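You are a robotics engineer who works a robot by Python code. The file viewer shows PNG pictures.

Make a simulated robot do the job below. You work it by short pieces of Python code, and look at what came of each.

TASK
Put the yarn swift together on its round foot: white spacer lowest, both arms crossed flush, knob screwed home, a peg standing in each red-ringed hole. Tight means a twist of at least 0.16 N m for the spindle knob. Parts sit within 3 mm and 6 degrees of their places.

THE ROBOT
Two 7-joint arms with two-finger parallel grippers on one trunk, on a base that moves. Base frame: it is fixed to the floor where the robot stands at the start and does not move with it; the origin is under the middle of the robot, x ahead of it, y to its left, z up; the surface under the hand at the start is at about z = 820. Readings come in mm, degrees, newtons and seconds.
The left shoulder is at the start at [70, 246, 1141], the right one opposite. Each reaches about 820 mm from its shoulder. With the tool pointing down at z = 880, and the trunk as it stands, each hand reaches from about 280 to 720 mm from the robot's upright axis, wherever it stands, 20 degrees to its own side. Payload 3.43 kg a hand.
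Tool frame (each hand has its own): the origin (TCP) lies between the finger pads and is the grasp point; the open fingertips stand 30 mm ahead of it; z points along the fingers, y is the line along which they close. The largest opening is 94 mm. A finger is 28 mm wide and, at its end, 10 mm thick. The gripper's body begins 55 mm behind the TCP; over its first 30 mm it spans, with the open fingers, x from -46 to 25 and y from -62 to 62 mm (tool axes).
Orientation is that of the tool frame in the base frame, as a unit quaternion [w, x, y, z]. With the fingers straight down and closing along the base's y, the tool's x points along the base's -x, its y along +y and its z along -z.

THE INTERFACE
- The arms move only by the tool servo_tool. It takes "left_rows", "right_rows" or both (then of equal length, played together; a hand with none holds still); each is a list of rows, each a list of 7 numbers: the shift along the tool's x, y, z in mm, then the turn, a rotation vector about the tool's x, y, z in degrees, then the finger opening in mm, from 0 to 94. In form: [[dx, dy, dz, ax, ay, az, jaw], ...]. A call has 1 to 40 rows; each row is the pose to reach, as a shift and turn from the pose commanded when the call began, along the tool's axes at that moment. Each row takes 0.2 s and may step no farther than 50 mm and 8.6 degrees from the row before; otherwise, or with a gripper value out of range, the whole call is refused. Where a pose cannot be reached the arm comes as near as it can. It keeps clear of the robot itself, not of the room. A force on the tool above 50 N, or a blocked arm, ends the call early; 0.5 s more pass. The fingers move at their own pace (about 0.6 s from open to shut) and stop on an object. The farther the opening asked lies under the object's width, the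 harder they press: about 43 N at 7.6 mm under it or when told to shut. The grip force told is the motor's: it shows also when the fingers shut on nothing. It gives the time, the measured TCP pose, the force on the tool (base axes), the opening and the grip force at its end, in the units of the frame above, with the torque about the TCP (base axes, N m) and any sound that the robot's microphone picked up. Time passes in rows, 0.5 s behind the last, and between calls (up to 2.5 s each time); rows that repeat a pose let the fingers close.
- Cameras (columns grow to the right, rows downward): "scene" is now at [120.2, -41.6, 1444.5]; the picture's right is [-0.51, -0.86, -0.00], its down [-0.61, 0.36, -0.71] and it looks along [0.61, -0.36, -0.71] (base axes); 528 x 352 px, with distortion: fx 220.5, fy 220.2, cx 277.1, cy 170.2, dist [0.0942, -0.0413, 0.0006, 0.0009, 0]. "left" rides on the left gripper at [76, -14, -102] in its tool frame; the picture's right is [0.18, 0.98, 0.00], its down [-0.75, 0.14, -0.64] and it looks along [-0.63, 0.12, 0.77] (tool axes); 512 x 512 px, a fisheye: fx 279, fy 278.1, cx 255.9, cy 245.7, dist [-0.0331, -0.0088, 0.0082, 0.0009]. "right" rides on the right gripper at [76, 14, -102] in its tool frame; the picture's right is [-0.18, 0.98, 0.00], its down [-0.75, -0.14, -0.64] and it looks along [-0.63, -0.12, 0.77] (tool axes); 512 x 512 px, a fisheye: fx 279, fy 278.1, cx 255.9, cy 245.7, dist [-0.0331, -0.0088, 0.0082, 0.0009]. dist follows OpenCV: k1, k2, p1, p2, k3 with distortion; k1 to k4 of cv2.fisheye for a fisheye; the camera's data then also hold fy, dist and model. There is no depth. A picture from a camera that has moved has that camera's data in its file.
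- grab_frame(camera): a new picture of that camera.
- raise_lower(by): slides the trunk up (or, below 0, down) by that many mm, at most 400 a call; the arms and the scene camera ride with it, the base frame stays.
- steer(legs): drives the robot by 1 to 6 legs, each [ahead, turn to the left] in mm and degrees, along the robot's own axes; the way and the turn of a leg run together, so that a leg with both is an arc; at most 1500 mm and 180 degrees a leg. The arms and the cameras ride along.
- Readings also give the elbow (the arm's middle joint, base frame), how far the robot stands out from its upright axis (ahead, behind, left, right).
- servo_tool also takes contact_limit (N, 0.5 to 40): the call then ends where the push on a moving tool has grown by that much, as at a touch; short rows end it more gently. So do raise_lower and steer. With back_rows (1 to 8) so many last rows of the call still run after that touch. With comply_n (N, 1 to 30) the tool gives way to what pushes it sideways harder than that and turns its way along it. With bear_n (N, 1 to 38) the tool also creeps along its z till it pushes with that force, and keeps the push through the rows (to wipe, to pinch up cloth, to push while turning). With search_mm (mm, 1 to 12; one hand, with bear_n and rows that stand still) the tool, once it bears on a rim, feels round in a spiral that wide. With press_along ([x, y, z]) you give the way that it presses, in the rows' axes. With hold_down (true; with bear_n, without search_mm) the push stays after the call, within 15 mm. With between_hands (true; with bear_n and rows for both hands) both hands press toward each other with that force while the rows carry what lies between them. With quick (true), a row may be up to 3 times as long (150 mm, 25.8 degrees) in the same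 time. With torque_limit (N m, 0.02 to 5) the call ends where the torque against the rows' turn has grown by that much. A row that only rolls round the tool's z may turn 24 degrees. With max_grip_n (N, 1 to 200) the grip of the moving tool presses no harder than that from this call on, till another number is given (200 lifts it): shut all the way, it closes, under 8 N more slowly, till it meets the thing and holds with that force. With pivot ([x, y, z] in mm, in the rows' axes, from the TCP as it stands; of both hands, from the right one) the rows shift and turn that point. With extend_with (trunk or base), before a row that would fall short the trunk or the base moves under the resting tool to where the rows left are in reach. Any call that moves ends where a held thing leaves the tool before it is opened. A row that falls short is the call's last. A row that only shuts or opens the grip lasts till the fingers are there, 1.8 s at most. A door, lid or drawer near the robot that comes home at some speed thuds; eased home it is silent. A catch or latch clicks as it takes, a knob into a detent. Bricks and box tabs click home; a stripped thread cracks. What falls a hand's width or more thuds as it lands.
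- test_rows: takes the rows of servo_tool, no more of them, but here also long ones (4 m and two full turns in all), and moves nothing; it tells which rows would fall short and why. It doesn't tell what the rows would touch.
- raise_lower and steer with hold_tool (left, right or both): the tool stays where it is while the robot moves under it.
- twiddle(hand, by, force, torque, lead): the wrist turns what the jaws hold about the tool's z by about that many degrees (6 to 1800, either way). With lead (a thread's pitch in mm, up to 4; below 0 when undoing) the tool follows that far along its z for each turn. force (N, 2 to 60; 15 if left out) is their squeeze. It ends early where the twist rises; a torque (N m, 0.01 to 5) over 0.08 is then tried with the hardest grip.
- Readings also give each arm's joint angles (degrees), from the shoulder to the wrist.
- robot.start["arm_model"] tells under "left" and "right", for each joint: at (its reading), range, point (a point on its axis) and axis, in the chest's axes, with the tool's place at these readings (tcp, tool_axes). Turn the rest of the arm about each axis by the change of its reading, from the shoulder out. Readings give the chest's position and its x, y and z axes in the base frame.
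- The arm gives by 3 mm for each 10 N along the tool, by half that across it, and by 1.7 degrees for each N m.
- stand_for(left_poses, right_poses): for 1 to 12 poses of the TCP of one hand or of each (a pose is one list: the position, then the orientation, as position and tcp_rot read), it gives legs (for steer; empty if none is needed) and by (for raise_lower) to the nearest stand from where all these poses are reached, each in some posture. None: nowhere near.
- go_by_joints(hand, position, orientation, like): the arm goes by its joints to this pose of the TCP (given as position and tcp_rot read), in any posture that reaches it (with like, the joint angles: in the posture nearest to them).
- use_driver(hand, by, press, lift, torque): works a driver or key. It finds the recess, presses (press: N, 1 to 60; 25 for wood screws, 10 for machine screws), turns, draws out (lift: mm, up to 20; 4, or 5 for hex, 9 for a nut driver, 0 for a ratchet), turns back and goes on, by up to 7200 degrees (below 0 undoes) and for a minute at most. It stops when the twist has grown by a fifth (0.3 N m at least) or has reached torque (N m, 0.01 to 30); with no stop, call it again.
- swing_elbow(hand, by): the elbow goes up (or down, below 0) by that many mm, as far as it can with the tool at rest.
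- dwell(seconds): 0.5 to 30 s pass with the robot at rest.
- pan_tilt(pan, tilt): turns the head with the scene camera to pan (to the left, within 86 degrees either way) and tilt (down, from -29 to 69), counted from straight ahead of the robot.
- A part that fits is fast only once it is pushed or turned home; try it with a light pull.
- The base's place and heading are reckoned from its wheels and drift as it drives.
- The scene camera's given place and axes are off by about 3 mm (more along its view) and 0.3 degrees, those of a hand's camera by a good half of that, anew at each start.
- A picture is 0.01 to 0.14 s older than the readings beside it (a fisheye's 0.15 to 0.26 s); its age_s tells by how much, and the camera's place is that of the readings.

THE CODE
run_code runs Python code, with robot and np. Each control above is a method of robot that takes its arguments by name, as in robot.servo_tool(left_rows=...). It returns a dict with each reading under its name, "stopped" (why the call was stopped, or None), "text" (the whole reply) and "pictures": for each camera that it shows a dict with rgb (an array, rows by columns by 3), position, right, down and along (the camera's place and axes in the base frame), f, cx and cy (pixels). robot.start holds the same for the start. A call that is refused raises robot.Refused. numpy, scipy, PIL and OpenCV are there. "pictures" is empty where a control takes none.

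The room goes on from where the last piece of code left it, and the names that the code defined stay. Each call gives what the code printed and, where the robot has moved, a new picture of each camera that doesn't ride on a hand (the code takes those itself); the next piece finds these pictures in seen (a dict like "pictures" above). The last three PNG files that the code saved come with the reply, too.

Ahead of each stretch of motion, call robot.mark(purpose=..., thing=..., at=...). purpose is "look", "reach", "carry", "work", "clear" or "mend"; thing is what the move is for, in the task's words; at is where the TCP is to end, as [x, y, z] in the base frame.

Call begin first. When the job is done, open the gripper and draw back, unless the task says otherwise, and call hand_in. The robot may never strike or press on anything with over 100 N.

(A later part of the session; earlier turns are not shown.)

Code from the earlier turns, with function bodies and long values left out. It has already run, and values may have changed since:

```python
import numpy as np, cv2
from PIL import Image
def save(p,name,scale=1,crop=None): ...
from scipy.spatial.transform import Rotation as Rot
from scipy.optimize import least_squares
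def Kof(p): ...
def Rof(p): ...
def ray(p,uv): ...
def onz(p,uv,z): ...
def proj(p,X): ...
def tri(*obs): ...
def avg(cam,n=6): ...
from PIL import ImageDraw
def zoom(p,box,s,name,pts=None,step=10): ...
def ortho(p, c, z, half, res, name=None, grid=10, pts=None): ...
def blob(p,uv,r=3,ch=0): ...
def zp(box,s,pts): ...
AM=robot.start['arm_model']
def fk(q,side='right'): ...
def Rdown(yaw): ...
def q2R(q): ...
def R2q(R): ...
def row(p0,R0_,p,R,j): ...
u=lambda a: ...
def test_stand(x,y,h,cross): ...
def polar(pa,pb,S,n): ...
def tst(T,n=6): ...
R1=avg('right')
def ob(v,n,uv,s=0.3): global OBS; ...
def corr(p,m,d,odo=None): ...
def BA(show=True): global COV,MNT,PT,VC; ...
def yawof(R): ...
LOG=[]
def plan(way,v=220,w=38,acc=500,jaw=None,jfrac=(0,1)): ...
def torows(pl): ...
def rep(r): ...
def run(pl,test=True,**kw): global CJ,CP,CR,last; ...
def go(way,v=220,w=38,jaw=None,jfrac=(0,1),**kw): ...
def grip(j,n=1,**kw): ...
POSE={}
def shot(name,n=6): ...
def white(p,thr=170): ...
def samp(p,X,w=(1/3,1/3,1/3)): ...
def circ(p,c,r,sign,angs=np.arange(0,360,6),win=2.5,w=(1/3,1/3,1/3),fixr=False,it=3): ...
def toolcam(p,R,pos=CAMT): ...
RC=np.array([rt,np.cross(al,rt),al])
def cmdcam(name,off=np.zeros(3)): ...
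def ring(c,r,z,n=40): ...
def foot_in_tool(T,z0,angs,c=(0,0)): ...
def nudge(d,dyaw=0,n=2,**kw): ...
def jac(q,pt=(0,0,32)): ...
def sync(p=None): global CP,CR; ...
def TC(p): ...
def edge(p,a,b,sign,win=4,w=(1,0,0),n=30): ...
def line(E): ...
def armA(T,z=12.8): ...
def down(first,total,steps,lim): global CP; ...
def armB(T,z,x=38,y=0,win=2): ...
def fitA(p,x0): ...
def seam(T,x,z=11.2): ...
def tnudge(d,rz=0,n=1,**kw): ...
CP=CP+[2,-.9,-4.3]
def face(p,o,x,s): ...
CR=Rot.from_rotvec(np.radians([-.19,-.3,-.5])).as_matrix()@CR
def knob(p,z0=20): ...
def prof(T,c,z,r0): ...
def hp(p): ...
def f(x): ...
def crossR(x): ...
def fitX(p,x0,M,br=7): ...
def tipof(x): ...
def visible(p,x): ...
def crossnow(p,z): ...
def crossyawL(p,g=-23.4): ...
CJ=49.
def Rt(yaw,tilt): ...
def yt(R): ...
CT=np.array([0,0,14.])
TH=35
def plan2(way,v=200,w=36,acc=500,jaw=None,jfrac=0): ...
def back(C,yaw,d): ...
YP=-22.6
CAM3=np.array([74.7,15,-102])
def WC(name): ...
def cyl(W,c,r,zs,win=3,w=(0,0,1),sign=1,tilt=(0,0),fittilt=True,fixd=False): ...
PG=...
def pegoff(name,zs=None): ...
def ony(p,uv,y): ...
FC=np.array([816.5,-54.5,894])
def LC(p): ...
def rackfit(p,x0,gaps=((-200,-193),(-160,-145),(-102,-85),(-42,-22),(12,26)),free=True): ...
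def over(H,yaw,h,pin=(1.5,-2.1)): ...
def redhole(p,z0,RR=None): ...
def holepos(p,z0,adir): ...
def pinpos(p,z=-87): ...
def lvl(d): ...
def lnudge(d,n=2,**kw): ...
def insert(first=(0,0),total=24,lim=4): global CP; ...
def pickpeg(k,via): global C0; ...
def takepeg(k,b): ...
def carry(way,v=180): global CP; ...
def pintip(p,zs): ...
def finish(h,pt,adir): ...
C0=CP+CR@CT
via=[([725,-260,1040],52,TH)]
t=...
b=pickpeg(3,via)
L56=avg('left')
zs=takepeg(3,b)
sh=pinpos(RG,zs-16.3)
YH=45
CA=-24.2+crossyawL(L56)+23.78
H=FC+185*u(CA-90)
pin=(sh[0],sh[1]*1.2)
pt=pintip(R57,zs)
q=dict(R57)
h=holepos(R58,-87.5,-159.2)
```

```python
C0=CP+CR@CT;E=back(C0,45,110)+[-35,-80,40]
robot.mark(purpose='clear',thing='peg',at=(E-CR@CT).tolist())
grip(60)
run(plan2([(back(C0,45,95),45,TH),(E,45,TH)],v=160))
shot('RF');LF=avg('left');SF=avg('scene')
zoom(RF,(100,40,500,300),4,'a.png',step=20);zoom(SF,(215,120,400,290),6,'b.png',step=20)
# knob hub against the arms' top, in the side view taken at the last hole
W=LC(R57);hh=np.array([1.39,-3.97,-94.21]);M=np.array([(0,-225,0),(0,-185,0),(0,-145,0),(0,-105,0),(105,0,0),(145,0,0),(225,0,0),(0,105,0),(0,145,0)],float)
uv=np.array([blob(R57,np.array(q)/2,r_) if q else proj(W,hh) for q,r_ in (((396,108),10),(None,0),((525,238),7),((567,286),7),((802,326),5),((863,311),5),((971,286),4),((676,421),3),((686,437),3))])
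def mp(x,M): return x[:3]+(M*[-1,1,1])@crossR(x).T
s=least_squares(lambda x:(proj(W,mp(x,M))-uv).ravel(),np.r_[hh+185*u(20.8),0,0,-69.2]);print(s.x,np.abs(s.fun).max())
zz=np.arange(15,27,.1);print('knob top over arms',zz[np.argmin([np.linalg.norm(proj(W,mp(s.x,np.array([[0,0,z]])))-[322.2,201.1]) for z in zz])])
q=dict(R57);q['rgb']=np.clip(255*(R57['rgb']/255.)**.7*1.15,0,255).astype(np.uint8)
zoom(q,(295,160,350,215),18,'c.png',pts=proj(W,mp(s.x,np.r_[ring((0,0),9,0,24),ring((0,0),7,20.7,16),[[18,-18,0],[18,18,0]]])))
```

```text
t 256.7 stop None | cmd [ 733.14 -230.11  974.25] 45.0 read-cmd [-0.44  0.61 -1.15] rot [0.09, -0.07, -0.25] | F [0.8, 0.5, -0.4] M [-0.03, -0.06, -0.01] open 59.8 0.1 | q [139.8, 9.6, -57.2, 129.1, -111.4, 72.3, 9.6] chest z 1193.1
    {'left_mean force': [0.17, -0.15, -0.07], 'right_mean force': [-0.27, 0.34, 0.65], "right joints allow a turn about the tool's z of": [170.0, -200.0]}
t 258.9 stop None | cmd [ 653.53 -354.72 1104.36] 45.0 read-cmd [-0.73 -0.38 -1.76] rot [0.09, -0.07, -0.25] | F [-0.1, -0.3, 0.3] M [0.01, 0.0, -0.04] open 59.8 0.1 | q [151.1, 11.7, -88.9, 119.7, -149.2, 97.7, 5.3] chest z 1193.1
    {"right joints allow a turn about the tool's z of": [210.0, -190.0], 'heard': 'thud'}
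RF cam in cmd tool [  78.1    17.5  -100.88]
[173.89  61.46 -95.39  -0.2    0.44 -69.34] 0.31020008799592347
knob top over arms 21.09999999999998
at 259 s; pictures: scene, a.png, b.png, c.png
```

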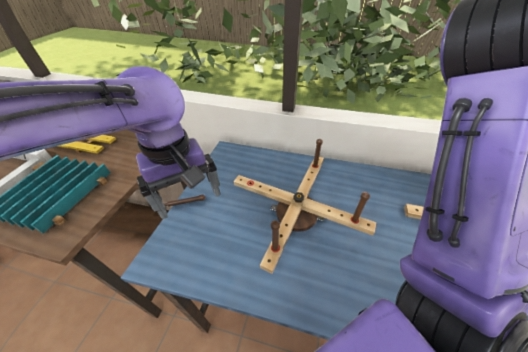

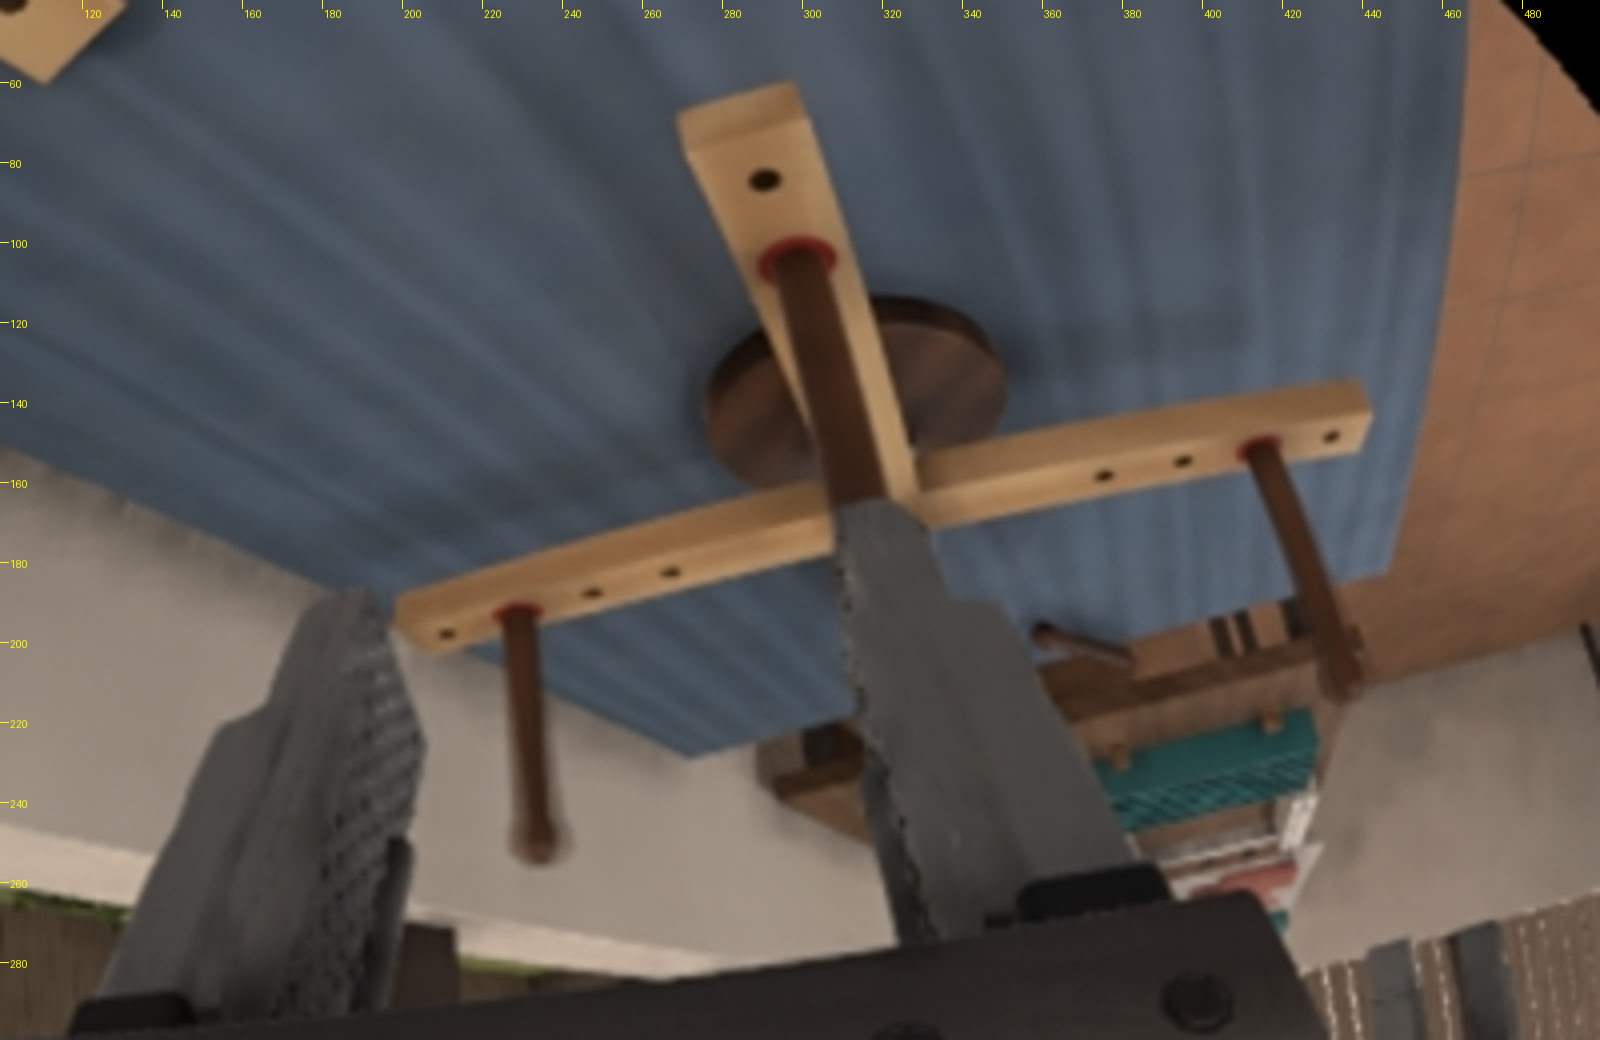

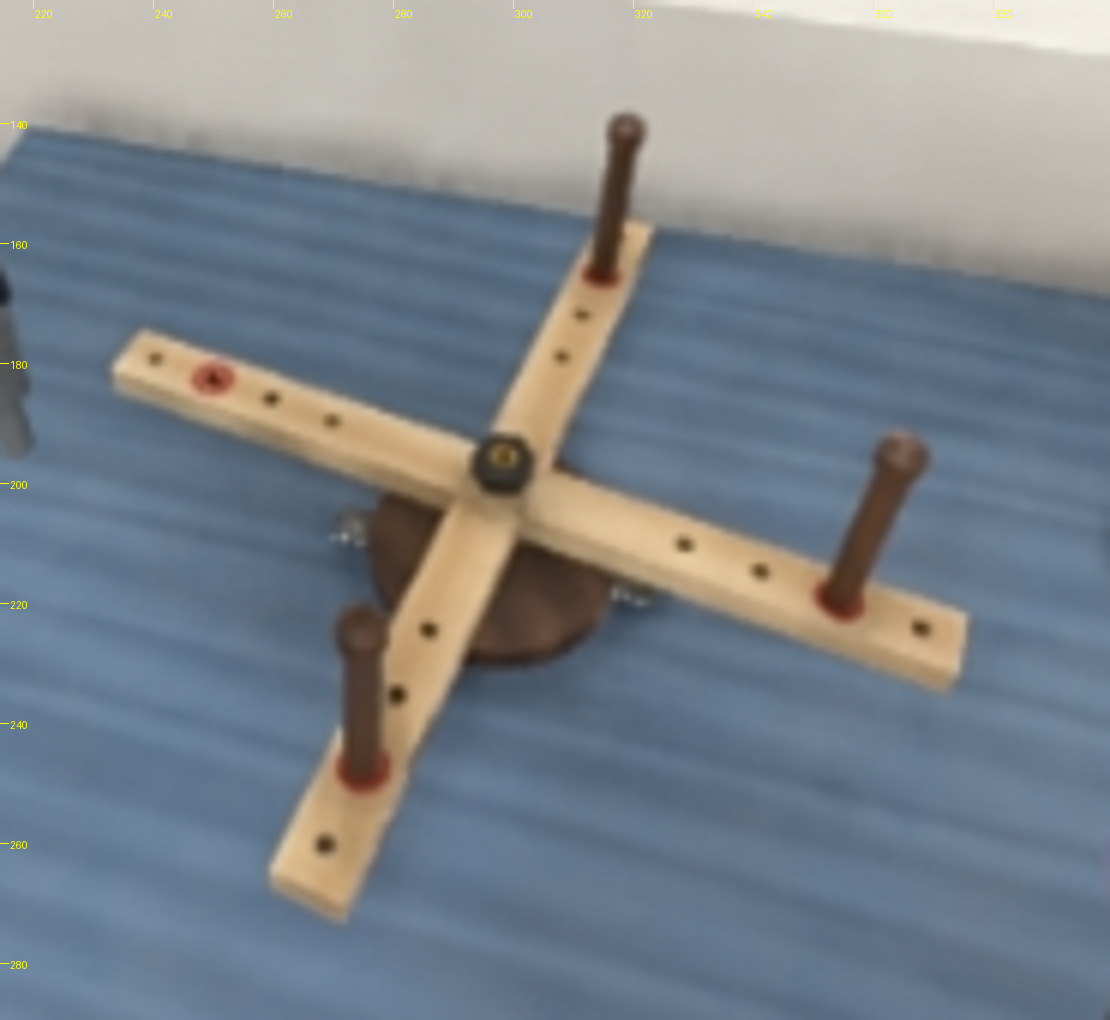

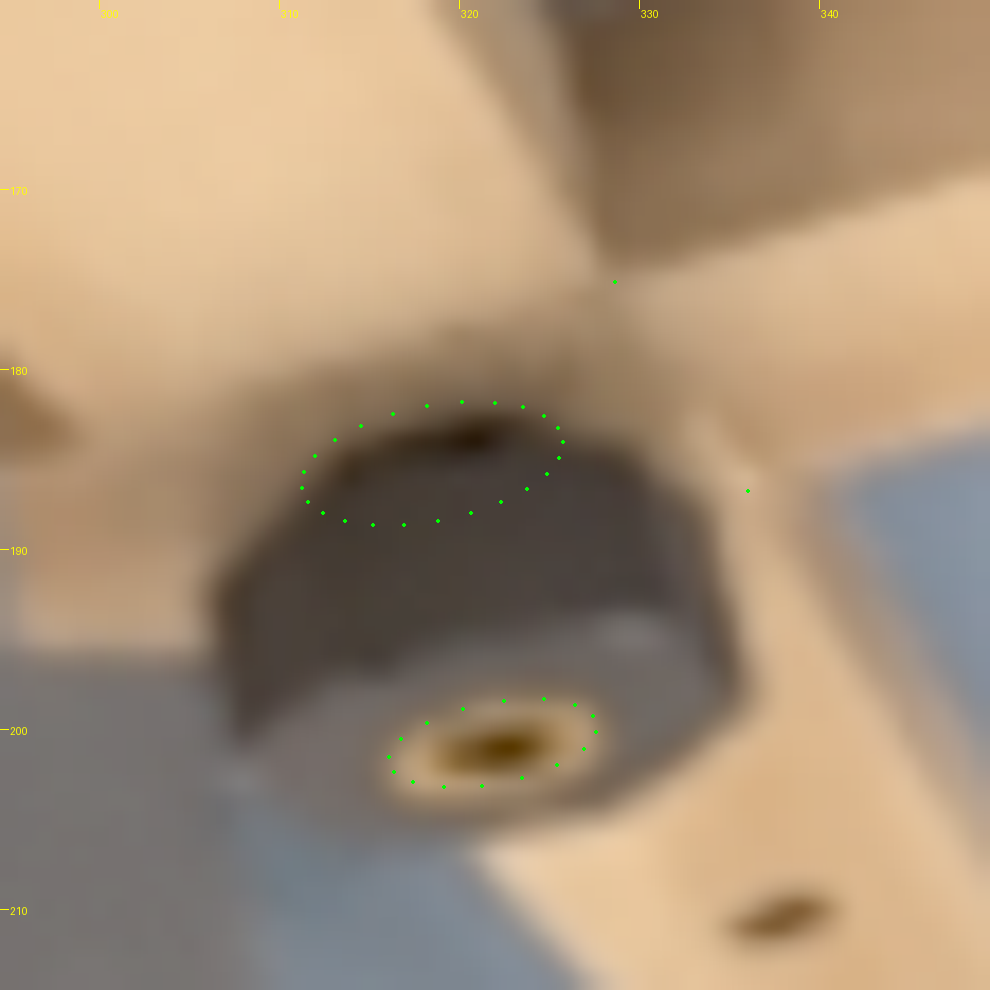

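```python
S60=avg('scene');L60=avg('left');shot('R60')
save(L60,'a.png',2);zoom(S60,(120,150,260,250),9,'b.png');zoom(R60,(330,170,420,230),12,'c.png')
```

```text
R60 cam in cmd tool [  78.1    17.5  -100.88]
at 259 s; pictures: a.png, b.png, c.png
```

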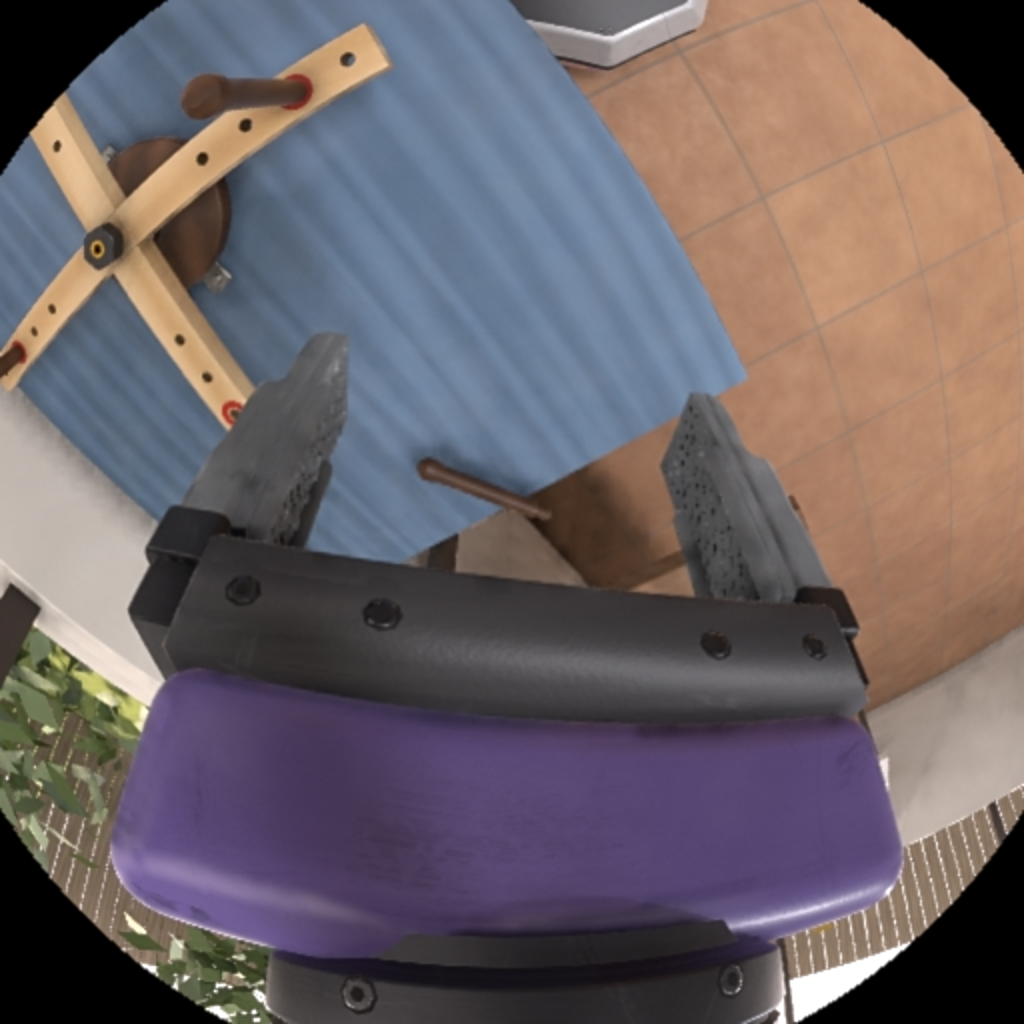

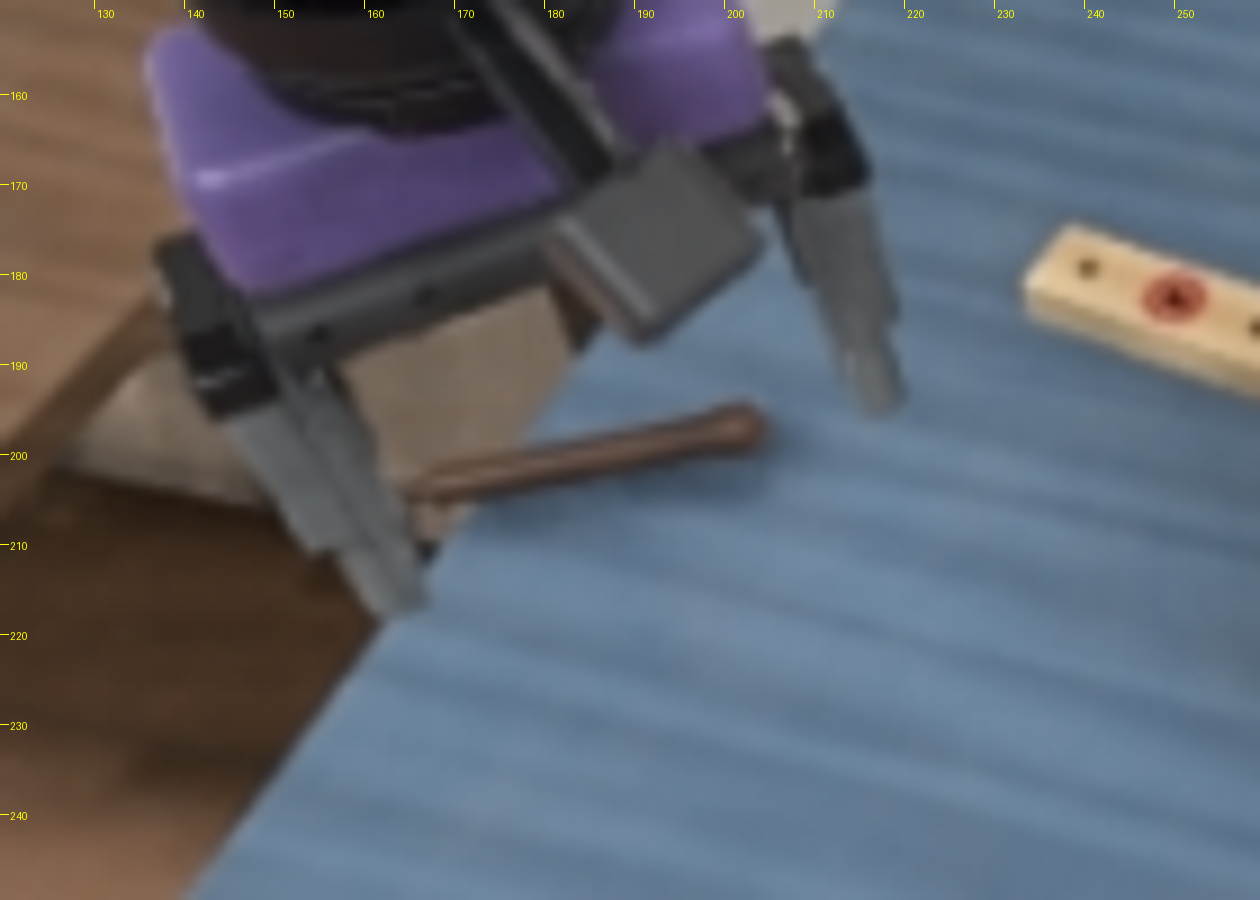

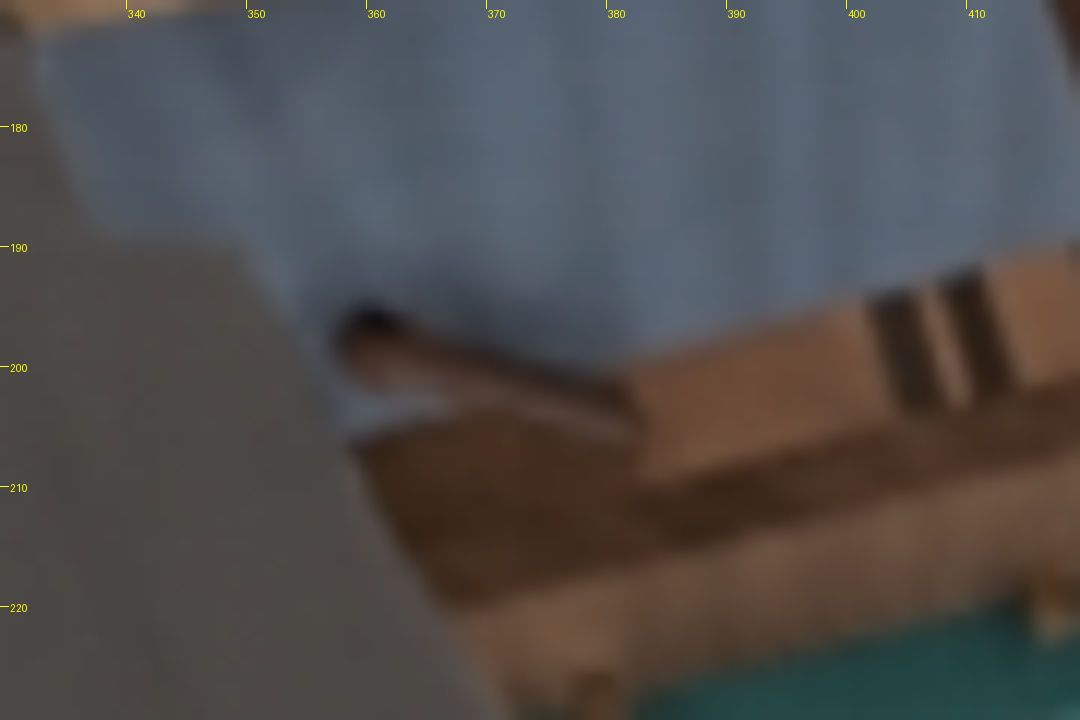

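```python
print('ball',tri((S60,(202,196.7)),(L60,(214.8,234.5))),'shoulder',tri((S60,(166.5,203.6)),(L60,(268.5,255))))
print(onz(L60,[(214.8,234.5),(268.5,255)],830))
last=robot.dwell(seconds=1.0);print(last['text'])
S61=avg('scene');L61=avg('left')
print(np.abs(L61['rgb'].astype(int)-L60['rgb'])[215:275,195:290].max(),np.abs(LF['rgb'].astype(int)-L60['rgb'])[215:275,195:290].max())
zoom(L61,(190,205,300,285),10,'a.png');ortho(S61,(700,300),820,600,1.2,'b.png',grid=100);save(S61,'c.png',3)
```

```text
ball (array([887.65, 273.27, 888.5 ]), [2.6, 2.6]) shoulder (array([965.39, 437.02, 775.14]), [5.1, 5.1])
[[932.88 285.86 830.  ]
 [921.68 402.63 830.  ]]
clock: 260.4
left_position: [680.5, 219.8, 1149.1]
left_tcp_rot: [0.0, -0.187, 0.982, 0.0]
left_wrist_force: [-0.3, 0.0, 0.0]
left_mean force: [-0.12, -0.06, 0.04]
left_moment: [-0.03, 0.01, -0.01]
left_opening: 94.0
left_gripper_force: 0.1
left_joint angles: [151.6, -7.3, 42.3, 85.6, 8.7, -81.7, 69.7]
left_elbow: [388.3, 347.1, 1435.4]
right_position: [653.2, -354.9, 1102.3]
right_tcp_rot: [0.279, -0.363, 0.882, 0.115]
right_wrist_force: [-0.4, 0.2, 0.3]
right_mean force: [0.03, -0.2, -0.1]
right_moment: [-0.03, 0.02, 0.06]
right_opening: 59.8
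right_gripper_force: 0.0
right_joint angles: [151.0, 11.7, -88.9, 119.7, -149.1, 97.6, 5.4]
right_elbow: [557.9, -147.5, 1435.3]
trunk travel left (down, up): [-772.0, 68.0]
robot x, y, heading: [246.1, 88.4, 21.6]
stands out: [509.0, 272.0, 309.0, 665.0]
chest position: [245.4, 89.6, 1193.1]
chest axes: [[0.9295, 0.3688, -0.0001], [-0.3688, 0.9295, 0.0002], [0.0002, -0.0002, 1.0]]
head pan, tilt: [-30.6, 45.0]
14 2
at 260 s; pictures: scene, a.png, b.png, c.png
```

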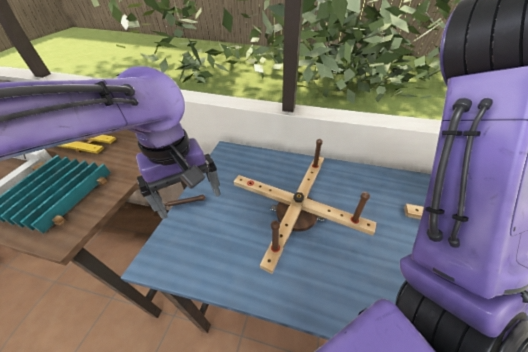

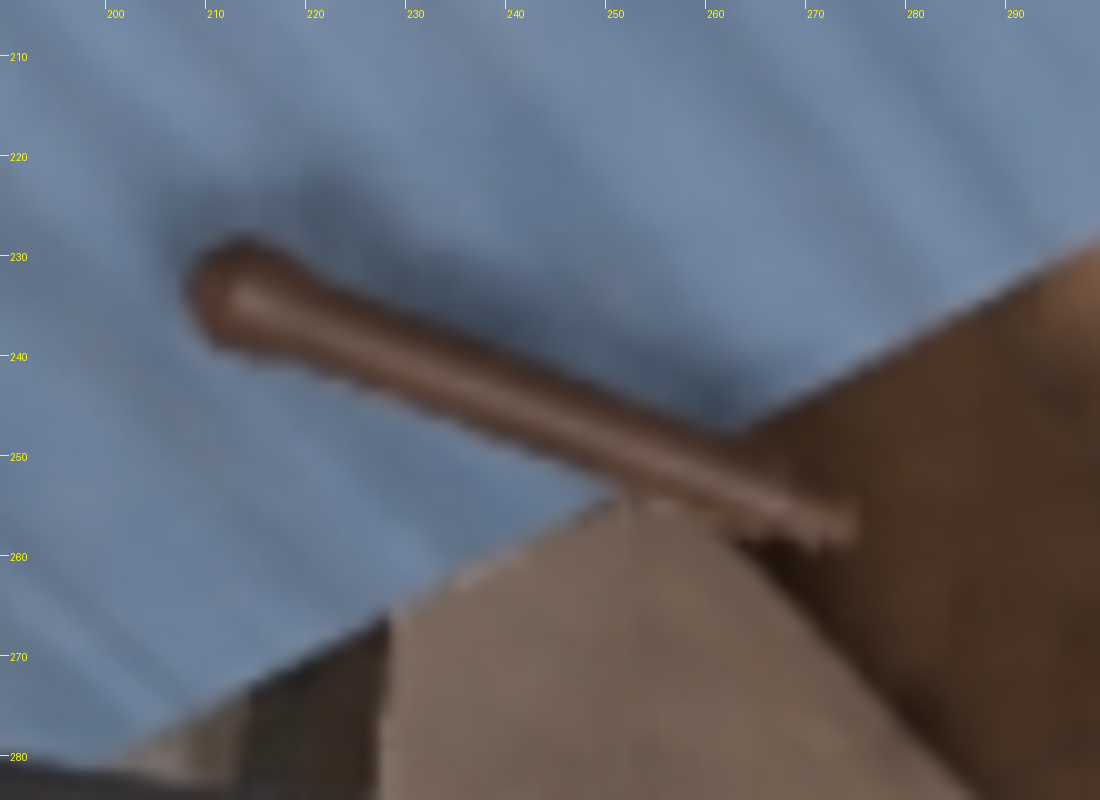

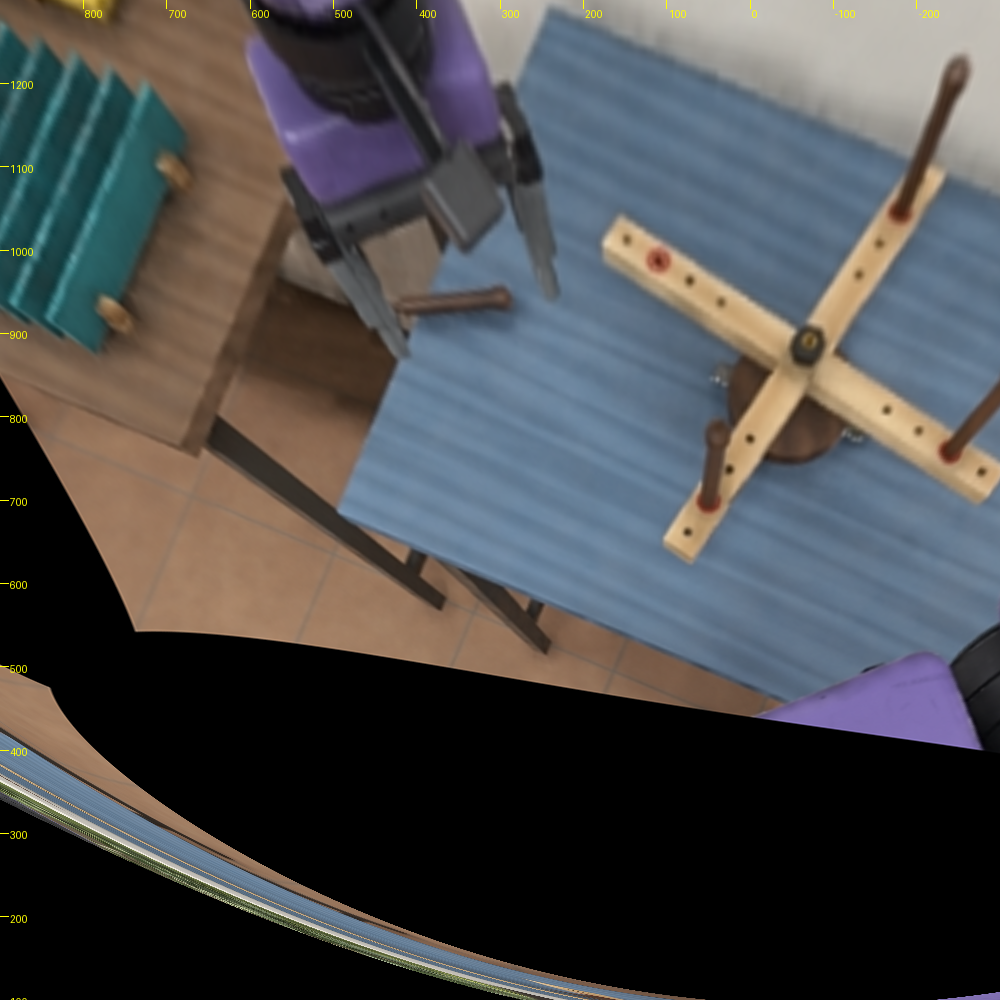

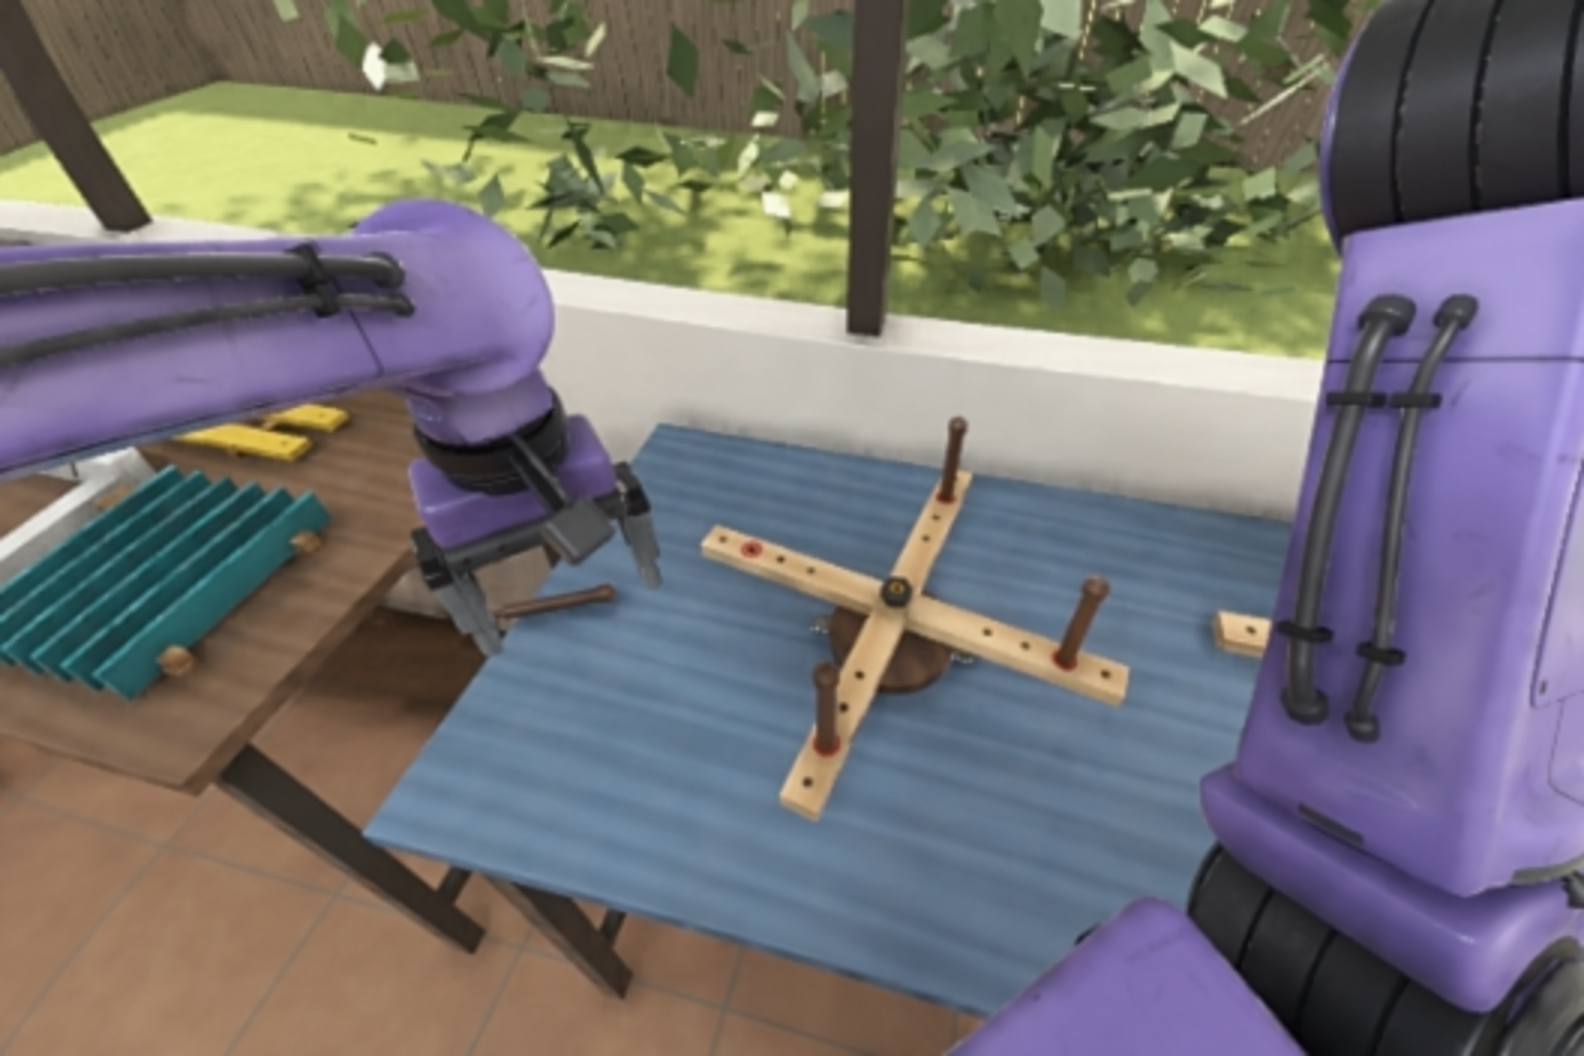

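```python
from scipy.spatial.transform import Slerp
CT2=np.array([-4.5,0,25.6])
def plan3(way,v=180,w=36,acc=500,jaw=None,jfrac=0,start=None):
    cp,cr=start or (CP,CR)
    Ps=np.array([cp+cr@CT2]+[p for p,R in way]);Rs=Rot.from_matrix([cr]+[R for p,R in way])
    an=np.degrees((Rs[:-1].inv()*Rs[1:]).magnitude())
    seg=np.maximum(np.linalg.norm(np.diff(Ps,axis=0),axis=1)/v,an/w)+1e-9;T=np.r_[0,np.cumsum(seg)];sl=Slerp(T,Rs)
    ta=max(v/acc,.3);n=max(2,int(np.ceil((T[-1]+ta)/.2)));k=(T[-1]+ta)/n;out=[]
    for i in range(1,n+1):
        ts=np.clip(i*k-np.linspace(0,ta,21),0,T[-1]);p=np.array([np.interp(ts,T,Ps[:,j]).mean() for j in range(3)]);R=sl(ts).mean().as_matrix()
        out.append((p-R@CT2,R,CJ if jaw is None or i/n<=jfrac else jaw))
    return out
CA=crossyawL(L61,-33)-.4;print('cross',CA);H=FC+185*u(CA+90)
G=np.array([928.,285,829.5])+42*u(95.5);RG2=Rt(-84.5,-25)
Z=Rot.from_euler('z',25,degrees=True).as_matrix();O=np.array([246.1,88.4,0])
st=(Z@(CP-O)+O,Z@CR);print(st[0])
mid=Slerp([0,1],Rot.from_matrix([st[1],RG2]))(.6).as_matrix()
for YH in (-84.5,-60,-40):
    RI2=Rt(YH,65);m2=Slerp([0,1],Rot.from_matrix([RG2,RI2]))(.5).as_matrix()
    way=[([890,170,1085],mid),(G-110*RG2[:,2],RG2),(G,RG2),(G+[0,0,60],RG2),([920,250,1020],m2),(H+[0,0,140],RI2),(H+[0,0,72],RI2)]
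    pl=plan3(way,v=300,w=70,start=st)
    print(YH,len(pl),robot.test_rows(right_rows=torows([(Z.T@(p-O)+O,Z.T@R,j) for p,R,j in pl]))['text'])
```

```text
cross -33.39
[ 802.62 -141.02 1104.36]
-84.5 25 right hand would fall short: row 8, 9, 10, 11, 12, 13, 14, 15, 16, 17, 18, 19, 20, 21, 22, 23, 24, 25 (row 8: joint 2, 6 at its end (1 is at the shoulder); short by 30.0 mm and 10.0 degrees; another posture of the arm reaches the last pose; with extend_with the robot looks for a place from which the rows are in reach)
-60 25 right hand would fall short: row 8, 9, 10, 11, 12, 13, 14, 15, 16, 17, 18, 19, 20, 21, 22, 23, 24, 25 (row 8: joint 2, 6 at its end (1 is at the shoulder); short by 32.0 mm and 10.0 degrees; another posture of the arm reaches the last pose; with extend_with the robot looks for a place from which the rows are in reach)
-40 26 right hand would fall short: row 8, 9, 10, 11, 12, 13, 14, 15, 16, 17, 18, 19, 20, 21, 22, 23, 24, 25, 26 (row 8: joint 2, 6 at its end (1 is at the shoulder); short by 22.0 mm and 7.0 degrees; another posture of the arm reaches the last pose; with extend_with the robot looks for a place from which the rows are in reach)
at 260 s; pictures: scene
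```

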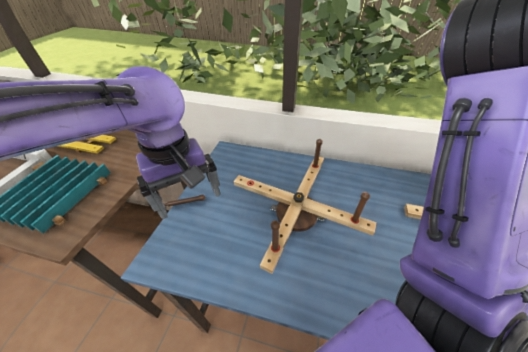

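```python
RNG=np.array(AM['right']['range'])
def ik(p,R,q0,turn):
    Zc=Rot.from_euler('z',21.6+turn,degrees=True).as_matrix();pc=Zc.T@(p-[246.1,88.4,1193]);Rc=Zc.T@R;q0=np.array(q0,float)
    def f(q):
        a,b,_=fk(q);return np.r_[a-pc,3*np.degrees(Rot.from_matrix(b@Rc.T).as_rotvec()),.02*(q-q0)]
    s=least_squares(f,np.clip(q0,RNG[:,0]+1,RNG[:,1]-1),bounds=(RNG[:,0],RNG[:,1]));return s.x,np.linalg.norm(s.fun[:6]),Zc@fk(s.x)[2][3]+[246.1,88.4,1193]
np.set_printoptions(precision=1)
for turn in (25,35):
  for q0 in ([130,10,-20,60,20,-60,90],[130,10,-20,60,-150,60,-90],[130,10,-20,60,150,60,-90]):
    print(turn,ik(G-RG2@CT2,RG2,q0,turn),'\n    ',ik(H+[0,0,90]-Rt(-50,65)@CT2,Rt(-50,65),q0,turn))
for turn in (25,35):
  Z=Rot.from_euler('z',turn,degrees=True).as_matrix();st=(Z@(CP-O)+O,Z@CR)
  for roll in (90,-90):
    mid=RG2@Rot.from_euler('z',-roll,degrees=True).as_matrix()
    RI2=Rt(-50,65);m2=Slerp([0,1],Rot.from_matrix([RG2,RI2]))(.5).as_matrix()
    way=[([880,120,1090],mid),(G-110*RG2[:,2],RG2),(G,RG2),(G+[0,0,60],RG2),([920,250,1020],m2),(H+[0,0,140],RI2),(H+[0,0,72],RI2)]
    pl=plan3(way,v=300,w=60,start=st)
    print(turn,roll,len(pl),robot.test_rows(right_rows=torows([(Z.T@(p-O)+O,Z.T@R,j) for p,R,j in pl]))['text'][:230])
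```

```text
25 (array([108.6,  18.7,  -0.4,  65.2,  41.3, -42.2, 100. ]), np.float64(0.004390041890622884), array([ 725.5,  102.1, 1252.5])) 
     (array([122.8, -23. , -24.1, 101.6, -30.6, -55.2, 150.8]), np.float64(0.03242574601697781), array([ 565.6,  216.6, 1317.2]))
25 (array([ 108.1,   13.2,   -8.1,   65.2, -148.2,   45.7, -109.2]), np.float64(0.007031888660705084), array([ 713.6,  122.6, 1252.8])) 
     (array([ 125. ,  -23. ,  -39.6,  109.7, -164. ,   19.3, -118.4]), np.float64(93.23433717394312), array([ 566.5,  208.4, 1331.5]))
25 (array([106.1,  31.7,  19.7,  65.2, 164. ,  39.3, -81.4]), np.float64(0.011052190500926646), array([ 748.7,   52.6, 1236.2])) 
     (array([122.7, -23. , -24.2, 101.5, 120.2,  55.2, -58.5]), np.float64(0.019932929454108326), array([ 565.6,  216.6, 1317. ]))
35 (array([117.4,  32.6,  -6.2,  77.4,  39.4, -36. ,  92.2]), np.float64(0.0094640591802433), array([ 748.4,  114.7, 1278.3])) 
     (array([118.1, -23. , -37.3, 111. , -25.5, -42.1, 143.8]), np.float64(0.03740676601285561), array([ 548.2,  275.1, 1301.3]))
35 (array([ 116.4,   27.5,  -11.6,   77.3, -147.8,   39.2, -114. ]), np.float64(0.01202166274933977), array([ 738.4,  135.6, 1280.2])) 
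     (array([ 113.1,  -23. ,  -52.8,  111.8, -164. ,   25.4, -113.5]), np.float64(63.75348786620183), array([ 557.1,  279.2, 1284.9]))
35 (array([116.8,  46.4,   9.7,  77.3, 164. ,  33.3, -81.7]), np.float64(0.012569609024209887), array([ 769.4,   60.3, 1258.7])) 
     (array([118.1, -23. , -37.4, 110.9, 132.8,  42.1, -58. ]), np.float64(0.02168883173050288), array([ 548.3,  275.2, 1301.2]))
25 90 29 right hand would fall short: row 14, 15, 16, 17, 18, 19, 20, 21, 22, 23, 24, 25, 26, 27, 28, 29 (row 14: joint 6, 7 at its end (1 is at the shoulder); short by 19.0 mm and 7.0 degrees; another posture of the arm reaches the last p
25 -90 32 right hand would fall short: row 17, 18, 19, 20, 21, 22, 23, 24, 25, 26, 27, 28, 29, 30, 31, 32 (row 17: joint 2, 7 at its end (1 is at the shoulder); short by 6.0 mm and 65.0 degrees; another posture of the arm reaches the last p
35 90 29 right hand would fall short: row 15, 16, 17, 18, 19, 20, 21, 22, 23, 24, 25, 26, 27, 28, 29 (row 15: joint 6, 7 at its end (1 is at the shoulder); short by 21.0 mm and 6.0 degrees; another posture of the arm reaches the last pose;
35 -90 32 right hand would fall short: row 18, 19, 20, 21, 22, 23, 24, 25, 26, 27, 28, 29, 30, 31, 32 (row 18: joint 7 at its end (1 is at the shoulder); short by 5.0 mm and 40.0 degrees; another posture of the arm reaches the last pose; wi
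at 260 s; pictures: scene
```

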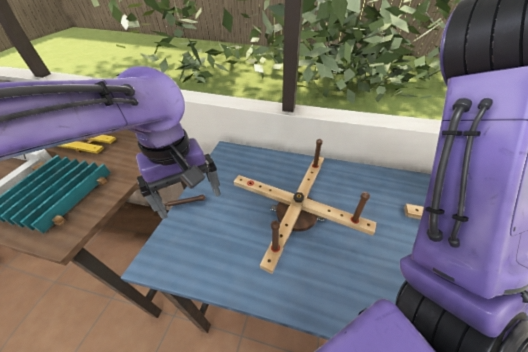

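```python
np.set_printoptions(precision=2)
LP=np.mean([r['left_position'] for _,_,r,_ in LOG[-25:]],0);LR=Rot.from_matrix([q2R(r['left_tcp_rot']) for _,_,r,_ in LOG[-25:]]).mean().as_matrix();print(LP,yawof(LR))
for turn in (-35,-42):
  Z=Rot.from_euler('z',turn,degrees=True).as_matrix();st=(Z@(LP-O)+O,Z@LR);print(st[0],'right hand',Z@(CP-O)+O)
  for YH in (-84.5,-60,-40):
    RI2=Rt(YH,65);m2=Slerp([0,1],Rot.from_matrix([RG2,RI2]))(.5).as_matrix();mid=Slerp([0,1],Rot.from_matrix([st[1],RG2]))(.7).as_matrix()
    way=[([850,200,1085],mid),(G-110*RG2[:,2],RG2),(G,RG2),(G+[0,0,60],RG2),([920,250,1020],m2),(H+[0,0,140],RI2),(H+[0,0,72],RI2),(H+[0,0,72]-120*RI2[:,2],RI2)]
    pl=plan3(way,v=300,w=60,start=st)
    print(turn,YH,len(pl),robot.test_rows(left_rows=[row(LP,LR,Z.T@(p-O)+O,Z.T@R,j) for p,R,j in pl])['text'][:230])
RCL=RC*[[-1,1,1],[1,-1,1],[1,-1,1]];print(RCL,Rof(L61)@LR)
tiles=[]
for T in (toolcam(L61,RCL,[76,-14,-102]),toolcam(R1,RC,CAM3)):
    for s in (-1,1):
        t=np.arange(-22,22,.0625);yy=np.arange(-8,14,.0625)
        X=np.array([[[-a,s*(47+b),30] for b in yy[::s]] for a in t]);tiles.append(np.stack([samp(T,X,w) for w in np.eye(3)],-1))
I=Image.fromarray(np.clip(np.concatenate(tiles,1)*1.4,0,255).astype(np.uint8));d=ImageDraw.Draw(I)
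for xx in (14,-14):
    for X in range(0,I.width,8): d.point([X,(22-xx)*16],fill='yellow')
for k in range(2):
    for X in (k*704+223,k*704+352+128):
        for Y in range(0,704,8): d.point([X,Y],fill='yellow')
I.save('a.png')
```

```text
[ 680.54  219.86 1149.06] 21.563233472189186
[ 677.37  -53.1  1149.06] right hand [ 325.68 -508.27 1104.36]
-35 -84.5 25 every row is in reach
-35 -60 26 every row is in reach
-35 -40 26 every row is in reach
[ 656.91 -104.61 1149.06] right hand [ 252.37 -513.52 1104.36]
-42 -84.5 26 every row is in reach
-42 -60 26 every row is in reach
-42 -40 27 every row is in reach
[[ 0.18  0.98  0.  ]
 [-0.75  0.14 -0.64]
 [-0.63  0.12  0.77]] [[ 0.19  0.98 -0.  ]
 [-0.75  0.14 -0.64]
 [-0.63  0.12  0.77]]
at 260 s; pictures: scene, a.png
```

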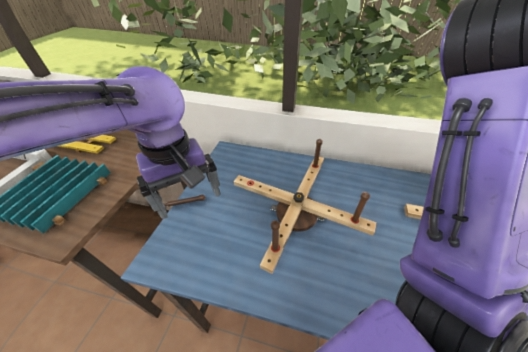

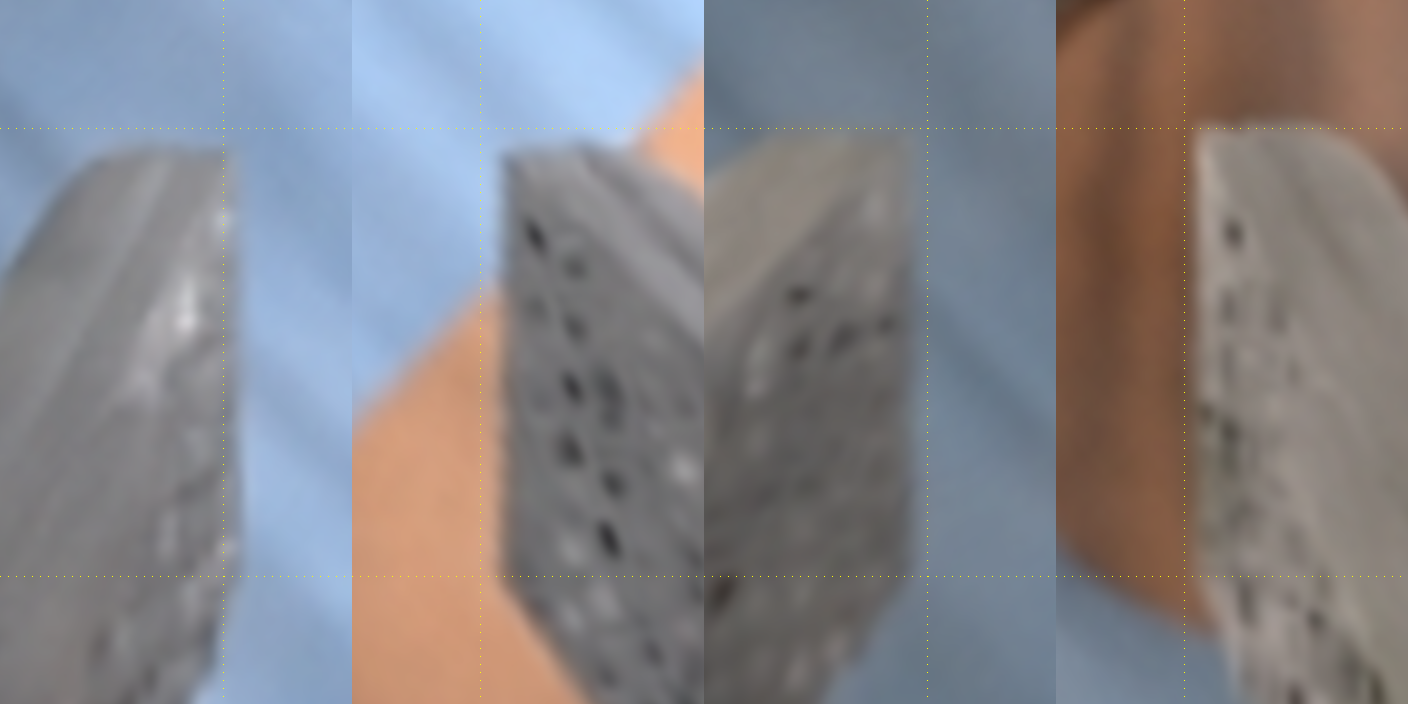

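```python
RIGHT_CMD=(CP.copy(),CR.copy(),CJ)
CAML=np.array([78.1,-15.35,-103.7])
def rep(r):
    R=q2R(r['left_tcp_rot'])
    print('t',r['clock'],'stop',r['stopped'],'| cmd',CP,'read-cmd',np.array(r['left_position'])-CP,'rot',np.round(np.degrees(Rot.from_matrix(R@CR.T).as_rotvec()),2).tolist(),
      '| F',r['left_wrist_force'],'M',r['left_moment'],'open',r['left_opening'],r['left_gripper_force'],'| q',r['left_joint angles'],'elbow',r['left_elbow'])
    ex={k:v for k,v in r.items() if k not in robot.start}
    if ex: print('   ',ex)
def run(pl,test=True,**kw):
    global CP,CR,CJ,last
    rows=torows(pl)
    if test:
        t=robot.test_rows(left_rows=rows)
        if 'every row' not in t['text']: raise Exception(t['text'])
    r=robot.servo_tool(left_rows=rows,**kw);last=r
    CP,CR,CJ=np.array(pl[-1][0],float),pl[-1][1],pl[-1][2];rep(r);return r
def shot(name,n=6):
    p=avg('left',n);POSE[name]=(CP.copy(),CR.copy(),last);globals()[name]=p
    print(name,'cam in cmd tool',CR.T@(p['position']-CP));return p
def WC(name):
    p=globals()[name];cp,cr,_=POSE[name];return toolcam(p,RCL@cr.T,cp+cr@CAML)
robot.mark(purpose='mend',thing='peg',at=(G-RG2@CT2).tolist())
last=robot.steer(legs=[[0,-40]]);print(last['stopped'],last['robot x, y, heading'])
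CP=np.array(last['left_position']);CR=Rdown(yawof(q2R(last['left_tcp_rot'])));CJ=94.;rep(last)
S62=avg('scene');shot('L62');save(L62,'a.png',2)
ortho(S62,(925,330),830,120,.3,'b.png',grid=20)
```

```text
None [244.7, 85.6, -18.5]
t 262.9 stop None | cmd [ 664.1  -90.5 1148.8] read-cmd [0. 0. 0.] rot [0.11, -0.02, -0.0] | F [0.4, -0.7, -0.2] M [0.0, -0.01, 0.0] open 94.0 0.2 | q [151.7, -7.3, 42.3, 85.6, 8.7, -81.7, 69.7] elbow [517.9, 196.4, 1435.7]
L62 cam in cmd tool [  75.77  -12.32 -103.  ]
at 263 s; pictures: scene, a.png, b.png
```

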